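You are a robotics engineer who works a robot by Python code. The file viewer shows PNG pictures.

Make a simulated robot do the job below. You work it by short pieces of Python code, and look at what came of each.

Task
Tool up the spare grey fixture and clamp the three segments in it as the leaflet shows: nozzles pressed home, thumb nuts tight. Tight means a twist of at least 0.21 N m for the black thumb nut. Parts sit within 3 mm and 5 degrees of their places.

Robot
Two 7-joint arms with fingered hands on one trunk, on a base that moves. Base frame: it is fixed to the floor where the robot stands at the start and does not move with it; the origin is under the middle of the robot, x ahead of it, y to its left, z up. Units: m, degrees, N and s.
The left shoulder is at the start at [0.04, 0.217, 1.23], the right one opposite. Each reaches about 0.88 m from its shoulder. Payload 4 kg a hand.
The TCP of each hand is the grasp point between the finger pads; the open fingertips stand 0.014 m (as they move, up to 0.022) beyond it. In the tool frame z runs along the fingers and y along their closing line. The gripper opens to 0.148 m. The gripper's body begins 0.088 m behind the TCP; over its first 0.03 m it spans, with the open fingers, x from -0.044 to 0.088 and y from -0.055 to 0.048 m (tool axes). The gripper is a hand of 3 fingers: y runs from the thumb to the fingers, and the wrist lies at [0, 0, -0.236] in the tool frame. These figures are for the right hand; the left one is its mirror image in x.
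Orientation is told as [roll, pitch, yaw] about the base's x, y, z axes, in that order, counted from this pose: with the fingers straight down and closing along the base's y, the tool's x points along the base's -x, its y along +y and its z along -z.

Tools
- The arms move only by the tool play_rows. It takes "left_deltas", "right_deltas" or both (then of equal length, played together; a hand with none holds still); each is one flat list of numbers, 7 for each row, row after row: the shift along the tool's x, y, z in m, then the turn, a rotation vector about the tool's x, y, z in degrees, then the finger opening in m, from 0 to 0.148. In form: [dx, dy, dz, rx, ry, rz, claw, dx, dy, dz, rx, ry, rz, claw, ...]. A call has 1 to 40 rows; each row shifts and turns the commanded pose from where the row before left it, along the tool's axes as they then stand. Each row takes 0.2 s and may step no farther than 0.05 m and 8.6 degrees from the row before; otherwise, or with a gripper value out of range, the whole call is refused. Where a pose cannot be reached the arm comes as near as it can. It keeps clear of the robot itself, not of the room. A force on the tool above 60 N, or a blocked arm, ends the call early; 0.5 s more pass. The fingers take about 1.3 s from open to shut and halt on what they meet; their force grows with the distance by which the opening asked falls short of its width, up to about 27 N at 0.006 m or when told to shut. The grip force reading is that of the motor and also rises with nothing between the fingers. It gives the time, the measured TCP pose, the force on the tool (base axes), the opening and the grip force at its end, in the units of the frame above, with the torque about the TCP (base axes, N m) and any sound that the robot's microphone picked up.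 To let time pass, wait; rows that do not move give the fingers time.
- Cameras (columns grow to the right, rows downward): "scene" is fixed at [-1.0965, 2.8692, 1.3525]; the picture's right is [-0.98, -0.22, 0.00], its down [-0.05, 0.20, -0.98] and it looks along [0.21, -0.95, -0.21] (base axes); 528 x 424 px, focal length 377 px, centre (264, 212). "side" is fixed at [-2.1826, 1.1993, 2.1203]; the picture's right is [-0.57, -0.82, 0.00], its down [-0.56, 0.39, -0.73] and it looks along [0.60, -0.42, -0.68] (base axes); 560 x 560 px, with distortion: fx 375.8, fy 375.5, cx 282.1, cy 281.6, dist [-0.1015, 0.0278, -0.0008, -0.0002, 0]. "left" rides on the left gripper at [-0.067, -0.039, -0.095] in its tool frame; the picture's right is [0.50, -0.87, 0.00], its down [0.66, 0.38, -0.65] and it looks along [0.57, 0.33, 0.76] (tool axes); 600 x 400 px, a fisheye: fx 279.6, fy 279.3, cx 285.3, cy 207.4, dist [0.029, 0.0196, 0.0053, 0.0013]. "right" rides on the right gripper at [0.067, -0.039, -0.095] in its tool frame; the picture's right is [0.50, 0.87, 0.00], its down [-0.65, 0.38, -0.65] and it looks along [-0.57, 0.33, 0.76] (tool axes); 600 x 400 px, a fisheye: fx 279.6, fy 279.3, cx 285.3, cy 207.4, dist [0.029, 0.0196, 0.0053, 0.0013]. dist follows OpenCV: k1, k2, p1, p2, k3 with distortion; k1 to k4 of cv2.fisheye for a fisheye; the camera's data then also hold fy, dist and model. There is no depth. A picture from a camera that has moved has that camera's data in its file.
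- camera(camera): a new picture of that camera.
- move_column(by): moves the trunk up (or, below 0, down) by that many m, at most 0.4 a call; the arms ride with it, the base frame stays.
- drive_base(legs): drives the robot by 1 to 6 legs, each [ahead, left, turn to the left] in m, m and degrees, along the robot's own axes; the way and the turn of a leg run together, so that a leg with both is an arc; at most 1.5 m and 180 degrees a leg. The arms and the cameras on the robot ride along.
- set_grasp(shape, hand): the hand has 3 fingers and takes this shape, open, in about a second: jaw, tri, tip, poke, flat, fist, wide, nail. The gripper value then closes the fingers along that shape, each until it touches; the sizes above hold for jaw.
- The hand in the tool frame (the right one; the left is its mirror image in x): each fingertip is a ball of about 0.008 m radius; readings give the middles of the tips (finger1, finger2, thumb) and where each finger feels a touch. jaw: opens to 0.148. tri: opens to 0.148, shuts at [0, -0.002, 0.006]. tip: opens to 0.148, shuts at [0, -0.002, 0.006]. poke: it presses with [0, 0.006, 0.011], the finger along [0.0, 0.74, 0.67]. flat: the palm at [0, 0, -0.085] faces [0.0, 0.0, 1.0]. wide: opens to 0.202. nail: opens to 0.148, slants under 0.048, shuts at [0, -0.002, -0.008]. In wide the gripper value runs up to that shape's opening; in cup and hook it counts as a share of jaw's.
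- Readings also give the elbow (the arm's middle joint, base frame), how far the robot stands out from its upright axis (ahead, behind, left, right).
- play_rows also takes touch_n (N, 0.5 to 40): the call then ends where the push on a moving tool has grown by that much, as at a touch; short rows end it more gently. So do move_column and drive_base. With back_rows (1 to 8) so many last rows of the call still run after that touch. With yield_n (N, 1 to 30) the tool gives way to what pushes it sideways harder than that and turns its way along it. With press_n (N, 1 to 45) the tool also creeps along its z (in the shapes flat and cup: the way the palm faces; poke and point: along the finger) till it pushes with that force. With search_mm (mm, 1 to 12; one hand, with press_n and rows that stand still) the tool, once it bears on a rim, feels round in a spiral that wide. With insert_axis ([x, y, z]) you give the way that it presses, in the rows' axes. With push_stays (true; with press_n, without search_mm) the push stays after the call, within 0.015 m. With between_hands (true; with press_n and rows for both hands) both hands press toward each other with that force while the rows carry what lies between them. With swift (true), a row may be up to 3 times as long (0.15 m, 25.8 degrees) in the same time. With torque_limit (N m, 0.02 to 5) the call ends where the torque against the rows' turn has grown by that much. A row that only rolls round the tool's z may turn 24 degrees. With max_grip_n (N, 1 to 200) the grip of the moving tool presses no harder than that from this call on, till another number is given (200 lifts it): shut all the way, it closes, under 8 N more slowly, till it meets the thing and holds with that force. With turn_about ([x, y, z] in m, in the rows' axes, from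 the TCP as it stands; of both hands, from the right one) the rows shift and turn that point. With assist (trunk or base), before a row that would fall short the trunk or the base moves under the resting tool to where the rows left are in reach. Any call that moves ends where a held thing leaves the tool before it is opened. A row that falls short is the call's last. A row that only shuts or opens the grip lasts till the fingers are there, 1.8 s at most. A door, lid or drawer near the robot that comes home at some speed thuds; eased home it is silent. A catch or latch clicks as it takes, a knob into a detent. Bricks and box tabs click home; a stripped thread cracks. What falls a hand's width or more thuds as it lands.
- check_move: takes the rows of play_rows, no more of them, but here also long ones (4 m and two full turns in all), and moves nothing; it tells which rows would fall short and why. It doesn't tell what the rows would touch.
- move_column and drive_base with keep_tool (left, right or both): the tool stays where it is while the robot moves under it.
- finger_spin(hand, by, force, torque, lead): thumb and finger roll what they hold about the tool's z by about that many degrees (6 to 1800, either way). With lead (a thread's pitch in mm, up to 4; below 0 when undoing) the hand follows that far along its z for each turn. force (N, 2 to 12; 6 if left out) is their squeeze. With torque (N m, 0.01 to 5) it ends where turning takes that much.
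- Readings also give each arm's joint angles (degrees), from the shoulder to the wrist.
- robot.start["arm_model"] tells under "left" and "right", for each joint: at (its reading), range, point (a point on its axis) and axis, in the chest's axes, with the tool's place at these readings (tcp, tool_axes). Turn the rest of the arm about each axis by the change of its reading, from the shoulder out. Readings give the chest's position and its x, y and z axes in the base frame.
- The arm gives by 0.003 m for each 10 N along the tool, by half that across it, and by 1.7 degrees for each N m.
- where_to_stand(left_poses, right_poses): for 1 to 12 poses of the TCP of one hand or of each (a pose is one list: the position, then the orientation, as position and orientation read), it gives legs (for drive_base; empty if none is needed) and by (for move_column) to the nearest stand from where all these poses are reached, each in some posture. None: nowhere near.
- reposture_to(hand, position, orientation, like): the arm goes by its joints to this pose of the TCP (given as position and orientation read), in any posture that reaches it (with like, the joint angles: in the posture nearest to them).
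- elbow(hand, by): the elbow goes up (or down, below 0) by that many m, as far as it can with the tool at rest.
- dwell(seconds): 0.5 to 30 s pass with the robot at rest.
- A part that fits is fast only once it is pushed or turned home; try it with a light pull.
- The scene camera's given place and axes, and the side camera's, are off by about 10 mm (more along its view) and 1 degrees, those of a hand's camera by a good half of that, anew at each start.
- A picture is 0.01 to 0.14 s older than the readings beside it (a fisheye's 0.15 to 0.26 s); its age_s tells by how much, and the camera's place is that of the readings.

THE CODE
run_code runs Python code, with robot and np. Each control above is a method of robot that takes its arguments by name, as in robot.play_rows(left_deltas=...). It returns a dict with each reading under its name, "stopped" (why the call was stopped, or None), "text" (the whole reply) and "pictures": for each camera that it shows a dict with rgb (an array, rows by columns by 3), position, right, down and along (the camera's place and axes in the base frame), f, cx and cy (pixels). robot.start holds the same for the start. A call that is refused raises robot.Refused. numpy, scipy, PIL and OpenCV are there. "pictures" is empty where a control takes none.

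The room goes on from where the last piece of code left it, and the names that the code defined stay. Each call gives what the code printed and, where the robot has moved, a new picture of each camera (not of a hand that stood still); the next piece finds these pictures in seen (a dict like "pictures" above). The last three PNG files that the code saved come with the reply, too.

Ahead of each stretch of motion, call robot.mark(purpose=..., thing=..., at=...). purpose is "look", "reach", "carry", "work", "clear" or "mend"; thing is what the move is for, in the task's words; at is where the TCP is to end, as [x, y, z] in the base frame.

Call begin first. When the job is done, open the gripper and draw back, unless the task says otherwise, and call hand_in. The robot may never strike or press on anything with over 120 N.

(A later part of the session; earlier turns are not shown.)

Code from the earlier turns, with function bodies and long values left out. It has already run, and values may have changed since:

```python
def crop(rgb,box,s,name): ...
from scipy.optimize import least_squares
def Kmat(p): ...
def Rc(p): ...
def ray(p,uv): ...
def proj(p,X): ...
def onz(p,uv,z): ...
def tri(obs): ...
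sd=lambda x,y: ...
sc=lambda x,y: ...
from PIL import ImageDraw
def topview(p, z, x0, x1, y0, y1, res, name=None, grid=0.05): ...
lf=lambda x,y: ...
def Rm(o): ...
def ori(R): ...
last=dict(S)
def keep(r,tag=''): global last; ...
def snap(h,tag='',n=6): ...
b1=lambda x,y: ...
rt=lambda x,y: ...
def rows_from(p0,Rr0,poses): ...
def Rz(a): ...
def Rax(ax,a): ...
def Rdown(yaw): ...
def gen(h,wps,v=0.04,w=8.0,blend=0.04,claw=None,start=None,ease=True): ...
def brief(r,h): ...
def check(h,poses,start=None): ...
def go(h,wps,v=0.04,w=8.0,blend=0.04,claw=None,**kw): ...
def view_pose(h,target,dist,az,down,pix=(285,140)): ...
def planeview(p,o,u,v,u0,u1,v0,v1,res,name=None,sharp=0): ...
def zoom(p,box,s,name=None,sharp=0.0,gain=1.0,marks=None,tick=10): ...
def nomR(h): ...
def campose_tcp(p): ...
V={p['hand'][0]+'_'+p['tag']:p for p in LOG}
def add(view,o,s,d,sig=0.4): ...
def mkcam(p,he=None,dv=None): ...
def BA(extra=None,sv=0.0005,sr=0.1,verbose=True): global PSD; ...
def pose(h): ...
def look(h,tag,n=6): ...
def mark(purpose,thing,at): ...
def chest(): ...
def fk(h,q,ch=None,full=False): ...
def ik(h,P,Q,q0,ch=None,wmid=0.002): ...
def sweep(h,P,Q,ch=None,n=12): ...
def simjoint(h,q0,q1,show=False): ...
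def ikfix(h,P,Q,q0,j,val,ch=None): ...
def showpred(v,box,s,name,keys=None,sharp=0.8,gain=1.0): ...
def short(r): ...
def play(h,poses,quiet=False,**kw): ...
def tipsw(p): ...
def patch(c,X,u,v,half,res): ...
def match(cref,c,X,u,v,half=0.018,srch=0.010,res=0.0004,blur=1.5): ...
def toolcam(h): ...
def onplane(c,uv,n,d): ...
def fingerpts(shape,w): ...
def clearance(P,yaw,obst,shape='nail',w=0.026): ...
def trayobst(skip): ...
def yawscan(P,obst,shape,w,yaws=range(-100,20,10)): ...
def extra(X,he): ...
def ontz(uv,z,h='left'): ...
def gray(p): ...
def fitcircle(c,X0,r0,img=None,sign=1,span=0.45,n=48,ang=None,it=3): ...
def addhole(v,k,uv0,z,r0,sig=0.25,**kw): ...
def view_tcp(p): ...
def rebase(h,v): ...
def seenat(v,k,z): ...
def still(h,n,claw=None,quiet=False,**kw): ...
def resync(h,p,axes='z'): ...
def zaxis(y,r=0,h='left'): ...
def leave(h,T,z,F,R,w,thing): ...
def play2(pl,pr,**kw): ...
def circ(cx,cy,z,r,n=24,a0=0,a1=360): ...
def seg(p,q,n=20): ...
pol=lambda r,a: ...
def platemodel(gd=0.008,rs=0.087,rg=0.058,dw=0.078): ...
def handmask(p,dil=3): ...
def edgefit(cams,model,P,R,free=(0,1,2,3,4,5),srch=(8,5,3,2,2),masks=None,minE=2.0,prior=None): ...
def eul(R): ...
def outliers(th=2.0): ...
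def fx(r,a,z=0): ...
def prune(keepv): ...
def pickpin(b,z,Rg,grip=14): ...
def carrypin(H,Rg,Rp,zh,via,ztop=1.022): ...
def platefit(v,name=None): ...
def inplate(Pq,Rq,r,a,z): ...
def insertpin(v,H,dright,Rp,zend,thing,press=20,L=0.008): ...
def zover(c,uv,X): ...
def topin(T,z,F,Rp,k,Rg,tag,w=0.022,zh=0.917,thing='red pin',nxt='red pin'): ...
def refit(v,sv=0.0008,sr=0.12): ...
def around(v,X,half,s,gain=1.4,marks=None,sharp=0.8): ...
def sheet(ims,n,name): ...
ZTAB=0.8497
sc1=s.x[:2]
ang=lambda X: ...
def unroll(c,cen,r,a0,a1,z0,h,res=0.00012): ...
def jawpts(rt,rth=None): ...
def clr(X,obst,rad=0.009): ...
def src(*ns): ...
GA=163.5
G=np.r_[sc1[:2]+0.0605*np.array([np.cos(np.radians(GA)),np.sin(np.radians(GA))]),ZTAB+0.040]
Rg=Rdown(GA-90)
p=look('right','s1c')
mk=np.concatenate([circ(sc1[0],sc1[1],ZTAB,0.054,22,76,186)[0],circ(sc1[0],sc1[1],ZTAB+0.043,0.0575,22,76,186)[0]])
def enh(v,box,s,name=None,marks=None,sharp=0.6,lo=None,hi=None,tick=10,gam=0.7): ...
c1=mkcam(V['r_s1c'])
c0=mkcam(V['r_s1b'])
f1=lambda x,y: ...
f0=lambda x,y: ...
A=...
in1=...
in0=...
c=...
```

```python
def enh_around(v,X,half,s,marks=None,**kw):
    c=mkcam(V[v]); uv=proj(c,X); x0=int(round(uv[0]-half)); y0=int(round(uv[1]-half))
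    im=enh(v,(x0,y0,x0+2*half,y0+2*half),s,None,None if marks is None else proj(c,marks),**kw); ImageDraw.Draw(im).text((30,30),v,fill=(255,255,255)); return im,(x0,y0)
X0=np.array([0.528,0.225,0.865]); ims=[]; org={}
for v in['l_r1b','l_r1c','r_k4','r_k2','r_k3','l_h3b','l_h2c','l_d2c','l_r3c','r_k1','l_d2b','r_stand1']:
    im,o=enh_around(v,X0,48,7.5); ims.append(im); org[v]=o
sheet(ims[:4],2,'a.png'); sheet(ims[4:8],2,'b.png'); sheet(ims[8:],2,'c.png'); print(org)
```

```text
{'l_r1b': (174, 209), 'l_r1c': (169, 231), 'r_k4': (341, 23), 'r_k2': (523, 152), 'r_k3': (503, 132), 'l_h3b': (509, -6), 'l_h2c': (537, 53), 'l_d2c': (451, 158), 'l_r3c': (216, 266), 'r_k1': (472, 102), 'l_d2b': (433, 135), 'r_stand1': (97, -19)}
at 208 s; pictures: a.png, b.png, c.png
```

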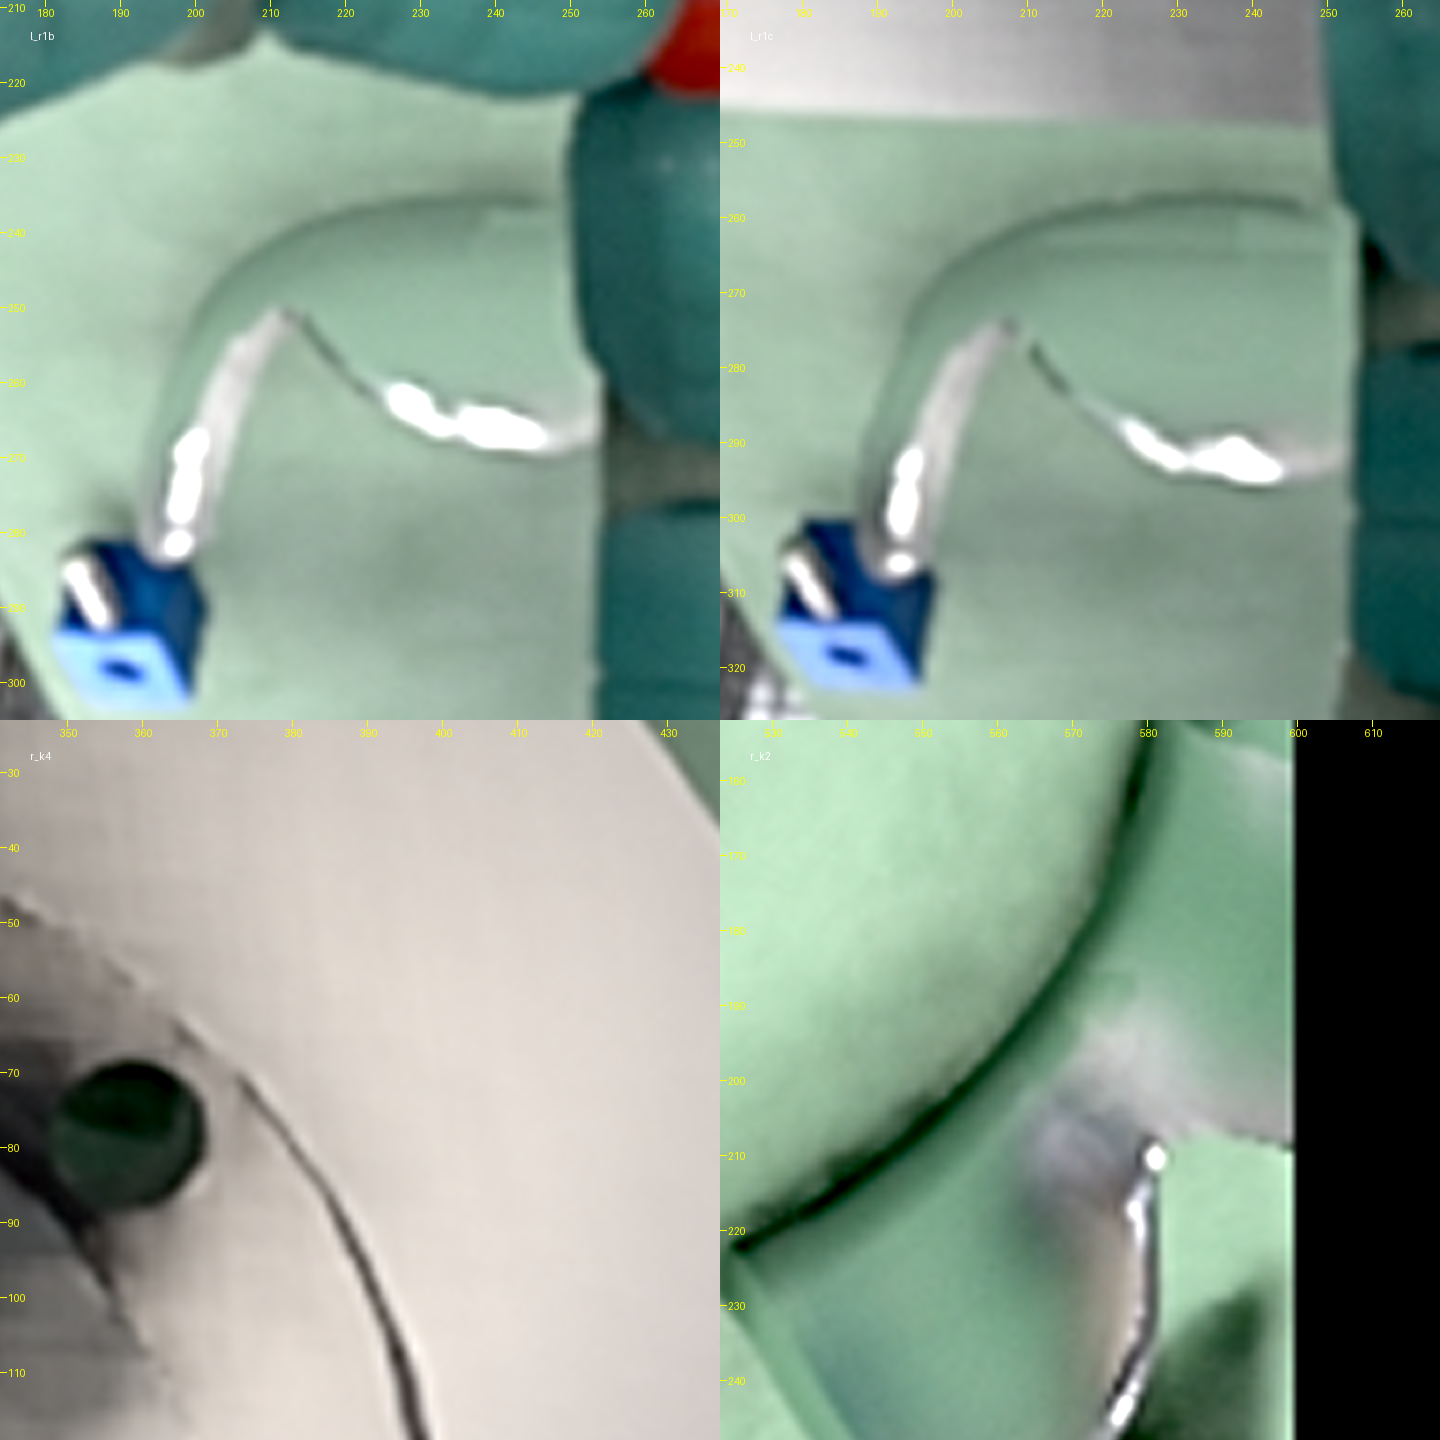

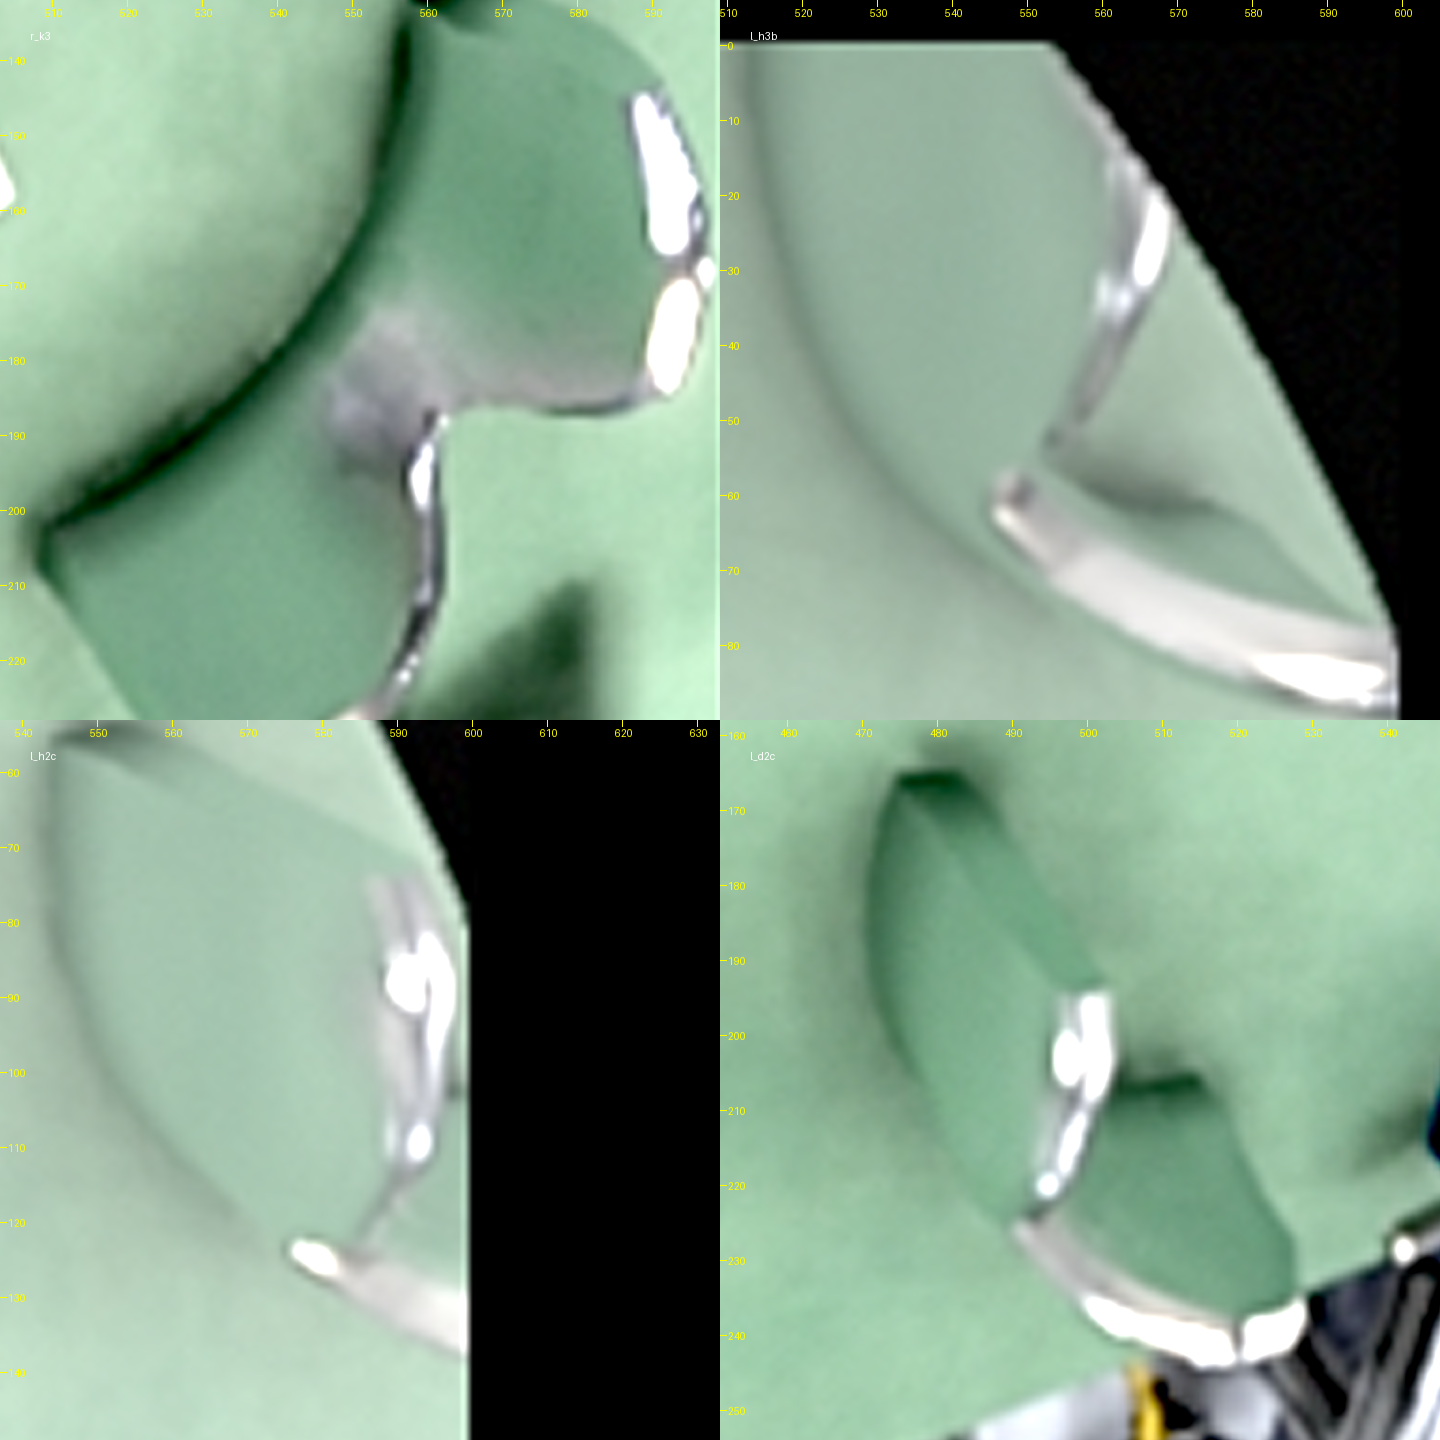

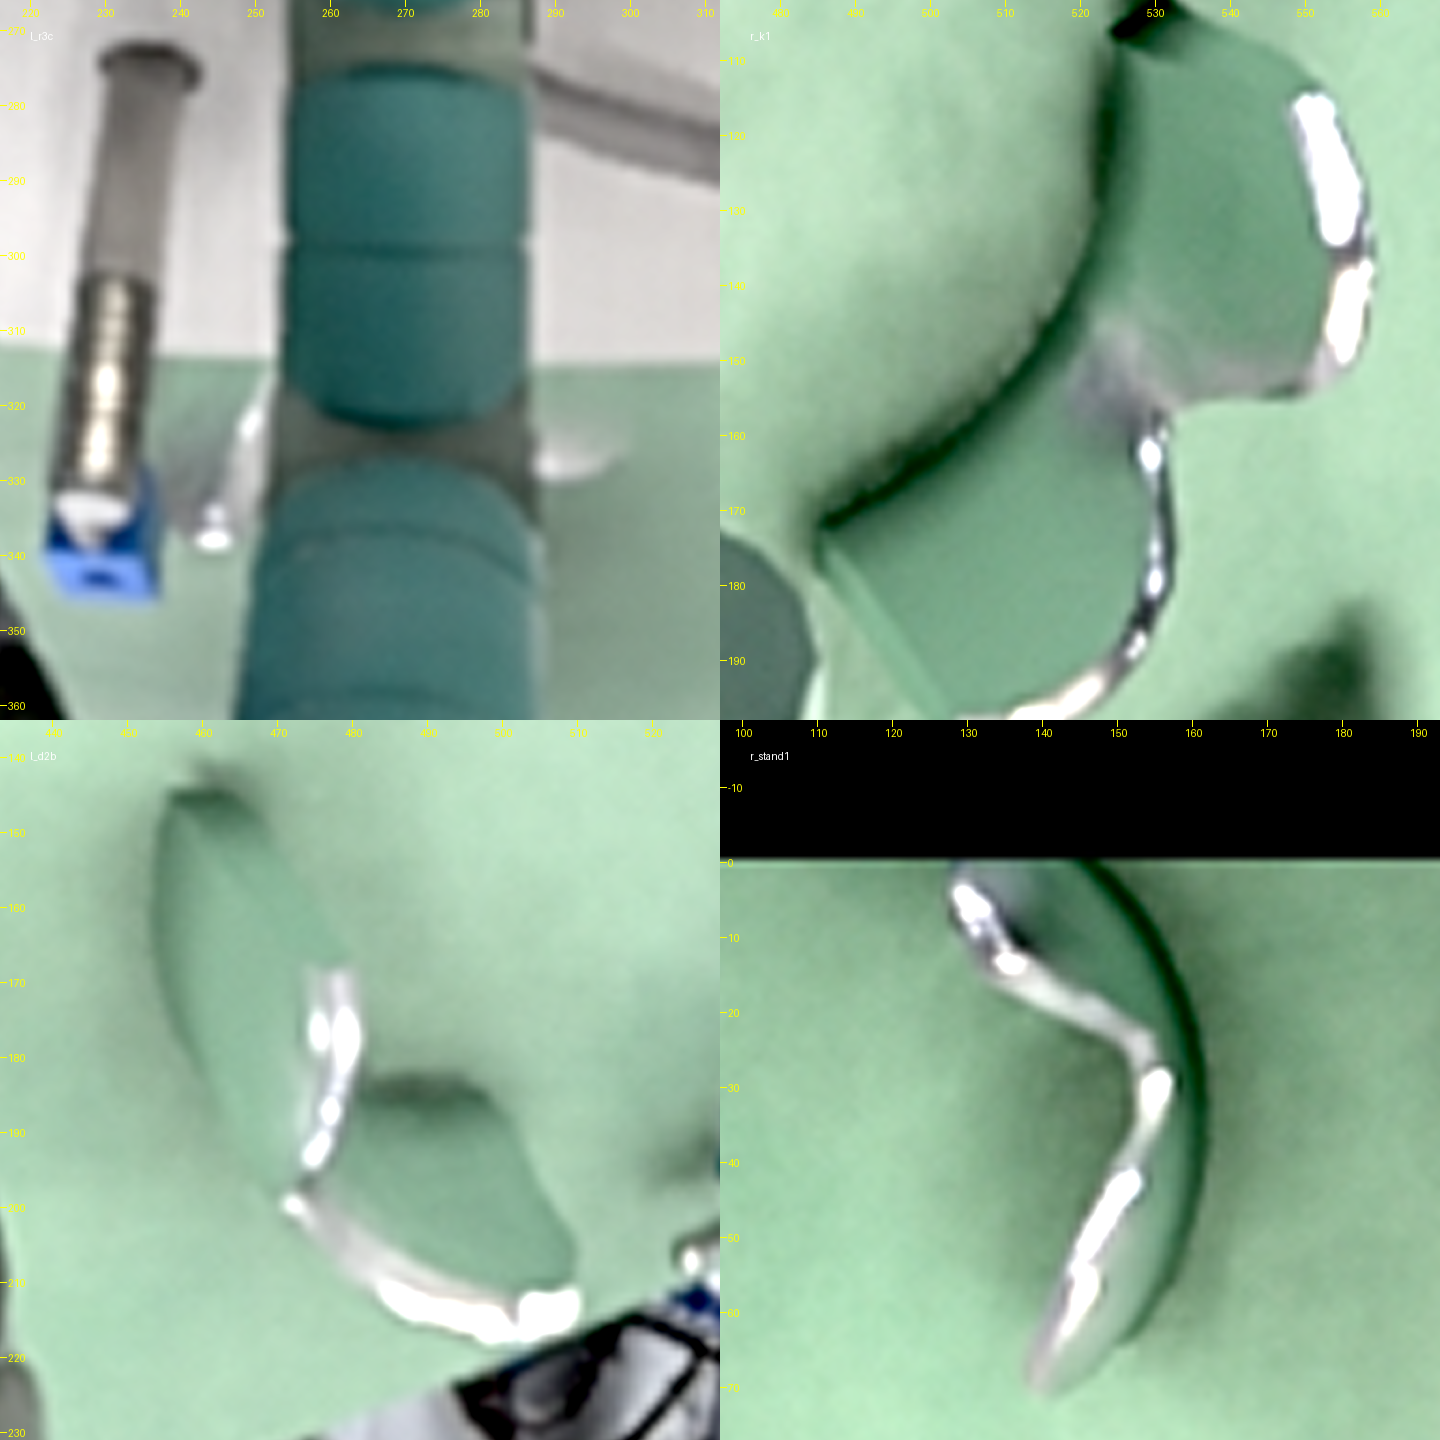

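```python
C=lambda v:mkcam(V[v])
d2=lambda x,y:np.array([451+(x-720)/7.5,158+(y-720)/7.5]); k1=lambda x,y:np.array([472+(x-720)/7.5,102+y/7.5])
Q={'fbi':[('l_d2c',d2(958,773)),('r_k1',k1(817,527)),('r_s1c',f1(172,583)),('r_s1b',f0(166,802))],
'nbi':[('l_d2c',d2(1200,1075)),('r_k1',k1(1112,38)),('r_s1c',f1(1100,120)),('r_s1b',f0(696,177))],
'fti':[('l_d2c',d2(1108,990)),('r_s1b',f0(158,1048))],
'fto':[('l_d2c',d2(1060,992)),('r_s1b',f0(157,1112))],
'nti':[('l_d2c',d2(1297,1290)),('r_k1',k1(1295,95)),('r_s1c',f1(1182,278)),('r_s1b',f0(815,237))],
'notch':[('l_d2c',np.array([492.3,224.5])),('r_k1',np.array([531.3,157])),('l_r1b',np.array([212.3,251.3])),('r_s1b',np.array([332.,131])),('r_k3',np.array([561.7,188]))]}
cen=np.array([0.5567,0.190])
for k,o in Q.items():
    X,e=tri([(C(v),uv) for v,uv in o]); print(k,X,e,'r %.4f az %.1f h %.4f'%(np.linalg.norm(X[:2]-cen),np.degrees(np.arctan2(*(X[:2]-cen)[::-1]))%360,X[2]-ZTAB))
    if k[1]=='b': print('   ',[np.round(onz(C(v),uv,ZTAB)[:2],4).tolist() for v,uv in o])
print(onz(C('l_d2c'),d2(895,775),ZTAB))
```

```text
fbi [0.5692 0.2416 0.8497] [0.3, 1.4, 2.3, 0.2] r 0.0531 az 76.4 h -0.0000
    [[0.5693, 0.242], [0.569, 0.2439], [0.5683, 0.2397], [0.5694, 0.2415]]
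nbi [0.5048 0.1884 0.8509] [0.4, 1.0, 2.0, 0.3] r 0.0519 az 181.8 h 0.0012
    [[0.5037, 0.1877], [0.5038, 0.1909], [0.5048, 0.1875], [0.5045, 0.1889]]
fti [0.5703 0.2468 0.8903] [0.4, 0.3] r 0.0584 az 76.5 h 0.0406
fto [0.5722 0.2535 0.8906] [0.5, 0.4] r 0.0654 az 76.3 h 0.0409
nti [0.4981 0.1877 0.8819] [4.5, 1.2, 4.9, 2.0] r 0.0587 az 182.2 h 0.0322
notch [0.5187 0.2378 0.8722] [4.7, 0.9, 2.5, 2.9, 1.5] r 0.0611 az 128.5 h 0.0225
[0.5712 0.2512 0.8497]
at 208 s; pictures: none, as the robot has not moved
```

```python
ims=[unroll(C('r_k1'),cen+[-0.0004,0.0022],0.059,60,195,ZTAB,0.052,res=0.0001),unroll(C('r_k3'),cen+[-0.0004,0.0022],0.059,60,195,ZTAB,0.052,res=0.0001)]
sheet(ims,1,'a.png')
ims=[unroll(C('l_d2c'),cen+[-0.0004,0.0],0.062,60,195,ZTAB,0.052,res=0.0001),unroll(C('l_r1b'),cen,0.063,60,195,ZTAB,0.052,res=0.0001)]
sheet(ims,1,'b.png')
```

```text
at 208 s; pictures: a.png, b.png
```

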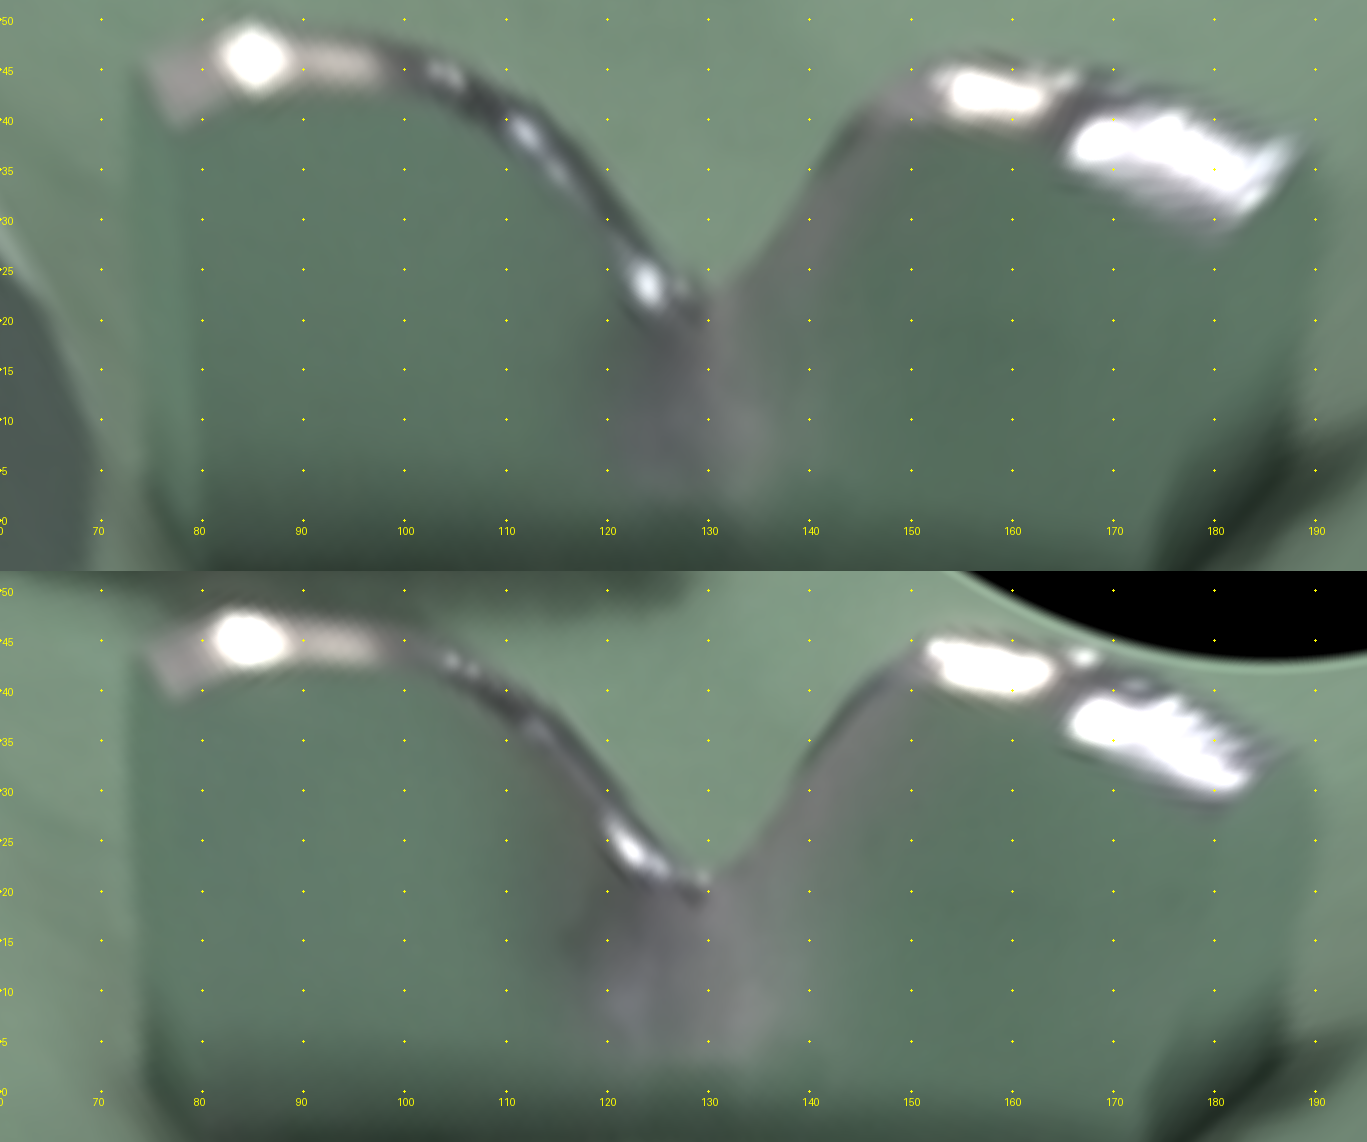

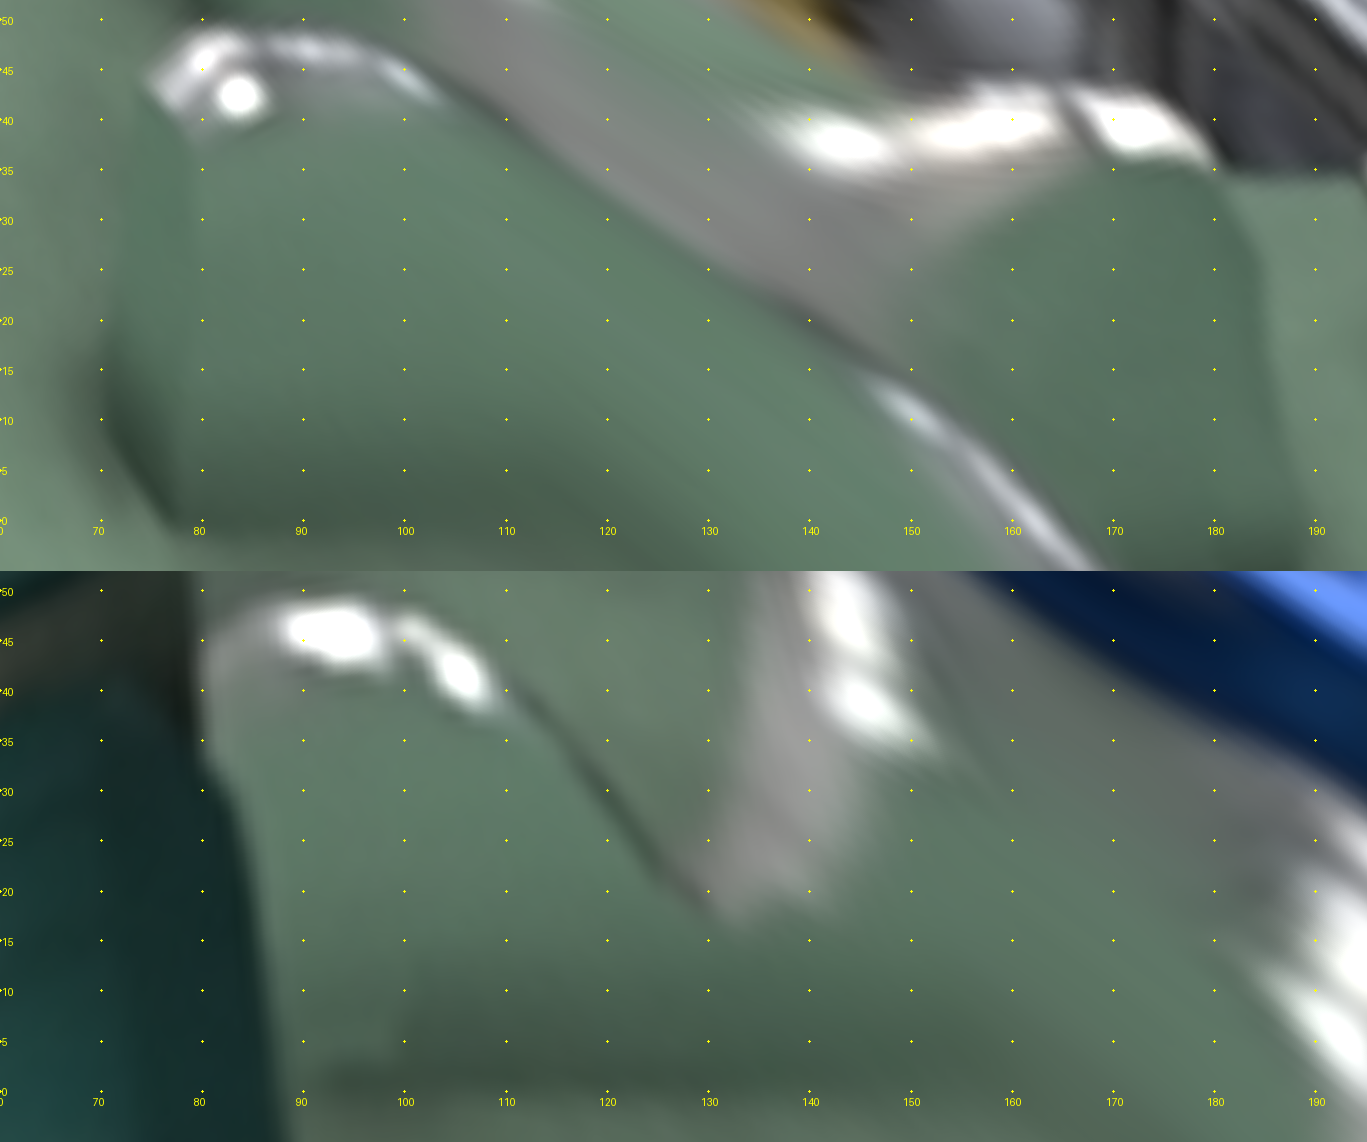

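```python
sc1=np.array([0.5573,0.190]); GA=161.5; RG=0.0646; HG=0.036
pol2=lambda r,a:r*np.array([np.cos(np.radians(a)),np.sin(np.radians(a))])
G=np.r_[sc1+pol2(RG,GA),ZTAB+HG]; Rg=Rdown(GA-90)
print(rebase('right','r_s1c')['T'],G)
mark('reach','segment',G)
go('right',[((G[0],G[1],0.91),Rg),(G,Rg)],v=0.012,blend=[0.008])
pa=look('right','s1d')
r=still('right',1,claw=0.0,max_grip_n=200)
print(r['text'])
pb=look('right','s1e')
a=enh('r_s1d',(120,70,380,290),4,None); b=enh('r_s1e',(120,70,380,290),4,None); sheet([a,b],1,'a.png')
```

```text
[0.4982 0.21   0.9221] [0.496  0.2105 0.8857]
t=209.5 right pos=[0.4945, 0.2105, 0.8868] ori=[0.0, -0.5, 71.8] F=[-0.2, 0.6, 0.5] T=[0.01, -0.02, -0.02] w=0.0310 g=0.0 | stopped: None | J [86.9, 36.8, -107.3, 124.3, -130.0, 89.7, 89.4] 
   right joints allow a turn about the tool's z of: [110.0, -280.0]
 look s1d cam-cmd mm [-0.46  0.67 -0.3 ] deg [ 0.38 -0.02  0.25] | read-cmd [-1.54  0.    1.1 ] [ 0.47 -0.16  0.3 ]
t=211.0 right pos=[0.4952, 0.2101, 0.8858] ori=[0.1, -0.5, 71.8] F=[0.1, -0.8, 0.1] T=[0.0, 0.02, 0.01] w=0.0139 g=26.7 | stopped: None | J [86.8, 36.8, -107.3, 124.2, -130.0, 89.7, 89.3] 
   right_mean force: [0.02, 0.12, -0.13] 
   right_touch: [-, -, [-0.0003, -0.0141, 0.005]] 
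   right joints allow a turn about the tool's z of: [110.0, -280.0]
time_s: 211.0
left_position: [0.5017, 0.7013, 1.021]
left_orientation: [0.2, 0.2, 120.3]
left_wrist_force: [-1.0, 0.0, 0.5]
left_mean force: [0.15, 0.07, -0.11]
left_ft_torque: [-0.01, -0.05, 0.02]
left_gripper_width: 0.029
left_gripper_force: 0.0
left_shape: nail
left_fingertips: [[-0.0209, 0.0109, -0.0073], [0.0204, 0.0122, -0.008], [-0.0001, -0.0228, -0.008]]
left_joint angles: [89.4, 61.1, -82.7, 107.9, -128.4, 118.6, 29.1]
left_elbow: [0.2595, 0.8504, 1.2254]
right_position: [0.4952, 0.2101, 0.8858]
right_orientation: [0.1, -0.5, 71.8]
right_wrist_force: [0.1, -0.8, 0.1]
right_mean force: [0.02, 0.12, -0.13]
right_ft_torque: [0.0, 0.02, 0.01]
right_gripper_width: 0.0139
right_gripper_force: 26.7
right_shape: jaw
right_fingertips: [[0.0049, 0.0031, 0.004], [-0.0055, 0.0027, 0.0036], [-0.0005, -0.0195, 0.0055]]
right_touch: [-, -, [-0.0003, -0.0141, 0.005]]
right_joint angles: [86.8, 36.8, -107.3, 124.2, -130.0, 89.7, 89.3]
right_elbow: [0.4952, -0.0625, 1.2]
right joints allow a turn about the tool's z of: [110.0, -280.0]
trunk travel left (down, up): [-0.396, 0.11]
robot x, y, heading: [0.0946, 0.2994, 8.0]
stands out: [0.53, 0.276, 0.593, 0.483]
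chest position: [0.0981, 0.3001, 1.2251]
chest axes: [[0.9904, 0.1383, -0.0045], [-0.1383, 0.9904, -0.0007], [0.0043, 0.0013, 1.0]]
 look s1e cam-cmd mm [-0.11  0.36 -1.1 ] deg [0.45 0.01 0.32] | read-cmd [-0.84 -0.4   0.1 ] [ 0.51 -0.06  0.3 ]
at 211 s; pictures: scene, right, side, a.png
```

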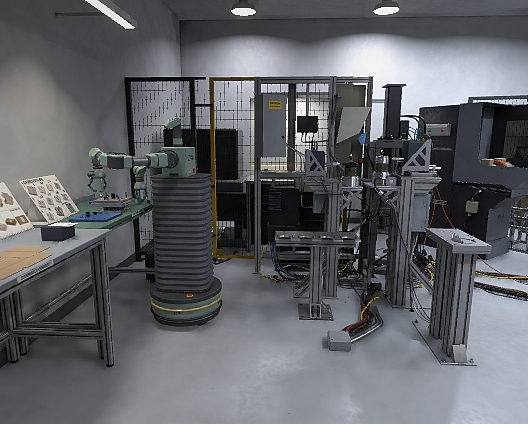

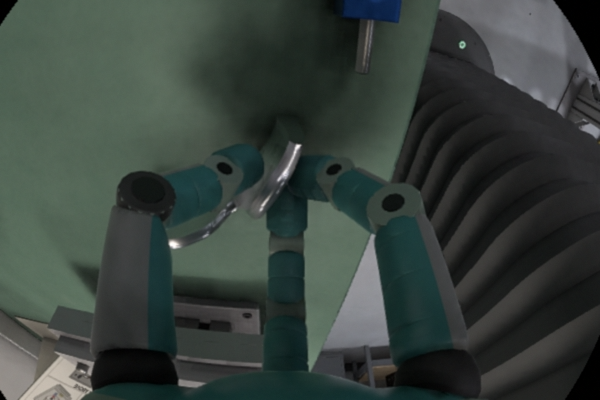

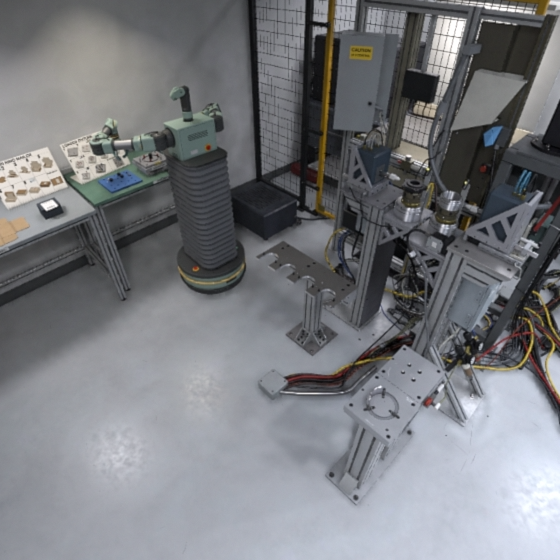

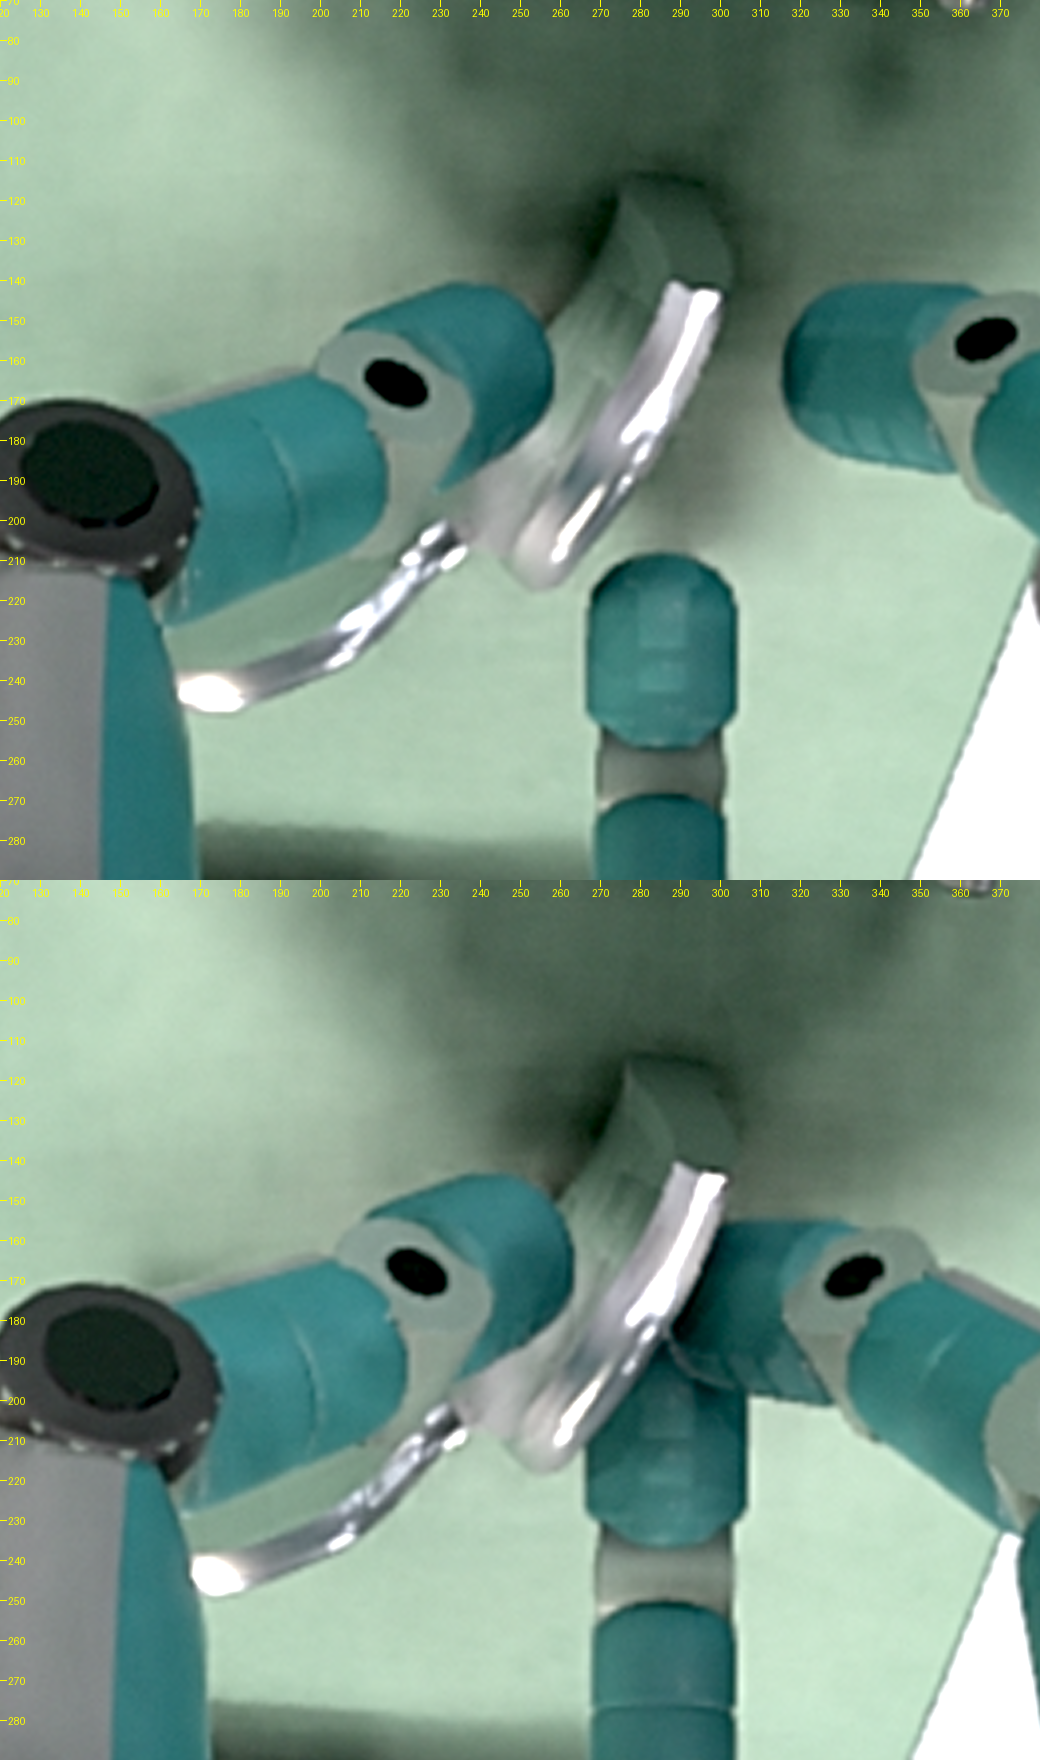

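```python
tc=toolcam('right')
for uv in[(288,141),(301,144),(280,160),(296,163),(270,178),(287,183),(257,193),(272,203)]:
    print(uv,[np.round(onz(tc,uv,z)[:2]*1000,1).tolist() for z in(-0.006,-0.003,0.003)])
print('foot',[np.round(onz(tc,uv,0.036)[:2]*1000,1).tolist() for uv in[(277,114.5),(298,116),(268,140),(260,149)]])
T=np.array(last['right_fingertips'])
mk=[]
for t in T:
    d=t-tc['position']; d/=np.linalg.norm(d); u=np.cross(d,[0,0,1]); u/=np.linalg.norm(u); w_=np.cross(d,u)
    mk+= [t+0.008*(np.cos(a)*u+np.sin(a)*w_) for a in np.linspace(0,2*np.pi,24)]+[t]
enh('r_s1e',(200,100,360,250),7,'a.png',marks=proj(tc,np.array(mk)))
T=np.array(V['r_s1d']['tips']); print(T)
mk=[]
for t in T:
    d=t-tc['position']; d/=np.linalg.norm(d); u=np.cross(d,[0,0,1]); u/=np.linalg.norm(u); w_=np.cross(d,u)
    mk+= [t+0.008*(np.cos(a)*u+np.sin(a)*w_) for a in np.linspace(0,2*np.pi,24)]+[t]
enh('r_s1d',(200,100,360,250),7,'b.png',marks=proj(tc,np.array(mk)))
```

```text
(288, 141) [[26.9, -13.4], [25.6, -12.5], [22.9, -10.9]]
(301, 144) [[28.3, -8.5], [27.0, -7.5], [24.5, -5.6]]
(280, 160) [[18.1, -11.8], [16.5, -10.9], [13.3, -9.2]]
(296, 163) [[20.1, -5.7], [18.6, -4.6], [15.5, -2.5]]
(270, 178) [[8.6, -11.0], [6.7, -10.1], [2.8, -8.3]]
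(287, 183) [[9.9, -3.7], [8.0, -2.6], [4.3, -0.4]]
(257, 193) [[-1.1, -12.1], [-3.4, -11.2], [-7.8, -9.5]]
(272, 203) [[-2.8, -3.8], [-5.1, -2.7], [-9.6, -0.5]]
foot [[18.7, -14.8], [23.5, -5.1], [3.3, -11.7], [-3.8, -12.8]]
[[ 0.0214  0.0119  0.0057]
 [-0.0205  0.0116  0.0062]
 [-0.0007 -0.0224  0.0052]]
at 211 s; pictures: a.png, b.png
```

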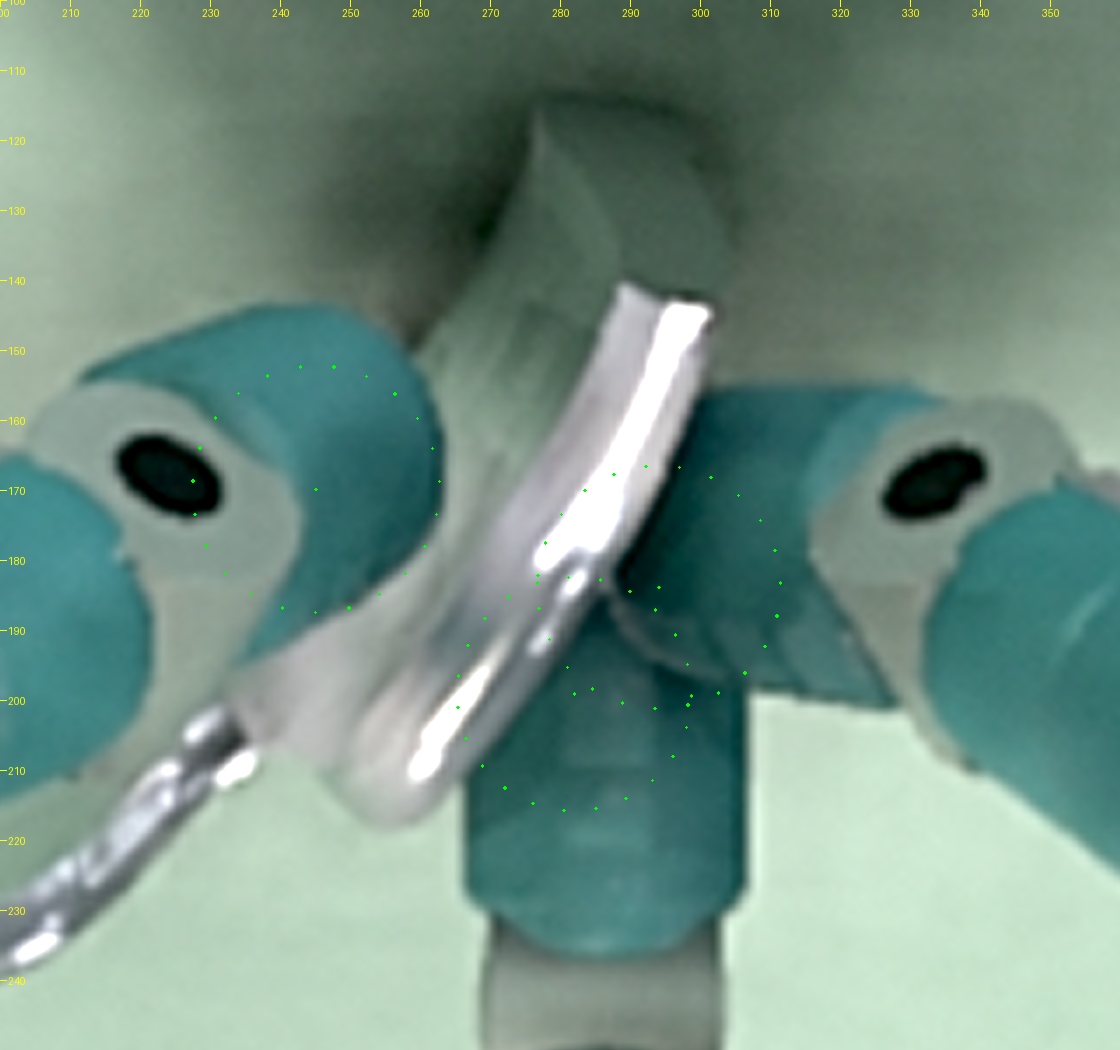

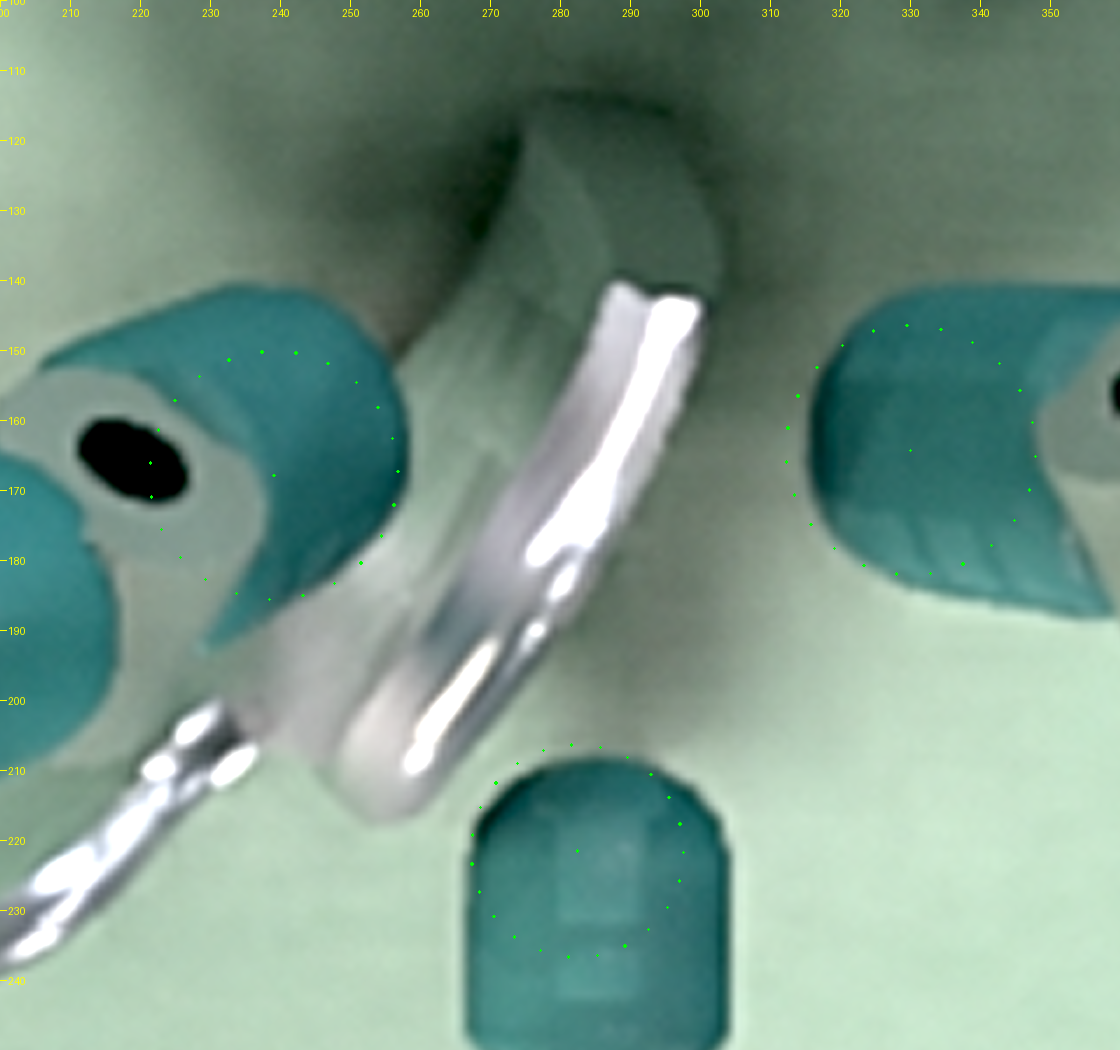

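```python
G2=G-Rg[:,1]*0.0055
mark('mend','segment',G2)
play('right',[(G,Rg,0.03),(G,Rg,0.03),(G2,Rg,0.03)],quiet=True)
r=still('right',1,claw=0.0)
print(r['right_fingertips'])
pb=look('right','s1f')
a=enh('r_s1e',(120,70,380,290),4,None); b=enh('r_s1f',(120,70,380,290),4,None); sheet([a,b],1,'a.png')
```

```text
t=214.3 right pos=[0.5002, 0.2097, 0.8881] ori=[0.1, -0.5, 71.8] F=[0.1, -0.5, -0.4] T=[0.02, 0.02, 0.01] w=0.0146 g=27.4 | stopped: None | J [87.1, 37.2, -107.2, 123.5, -129.4, 89.5, 88.2] 
   right_mean force: [-0.08, -0.02, 0.12] 
   right_touch: [-, -, [-0.0002, -0.0089, 0.0056]] 
   right joints allow a turn about the tool's z of: [120.0, -280.0]
[[0.0049, 0.0068, 0.0013], [-0.0059, 0.0074, 0.0031], [0.0001, -0.0141, 0.0049]]
 look s1f cam-cmd mm [ 0.45  0.73 -0.75] deg [ 0.5  -0.05  0.2 ] | read-cmd [-1.05  0.95  2.4 ] [ 0.51 -0.06  0.3 ]
at 214 s; pictures: scene, right, side, a.png
```

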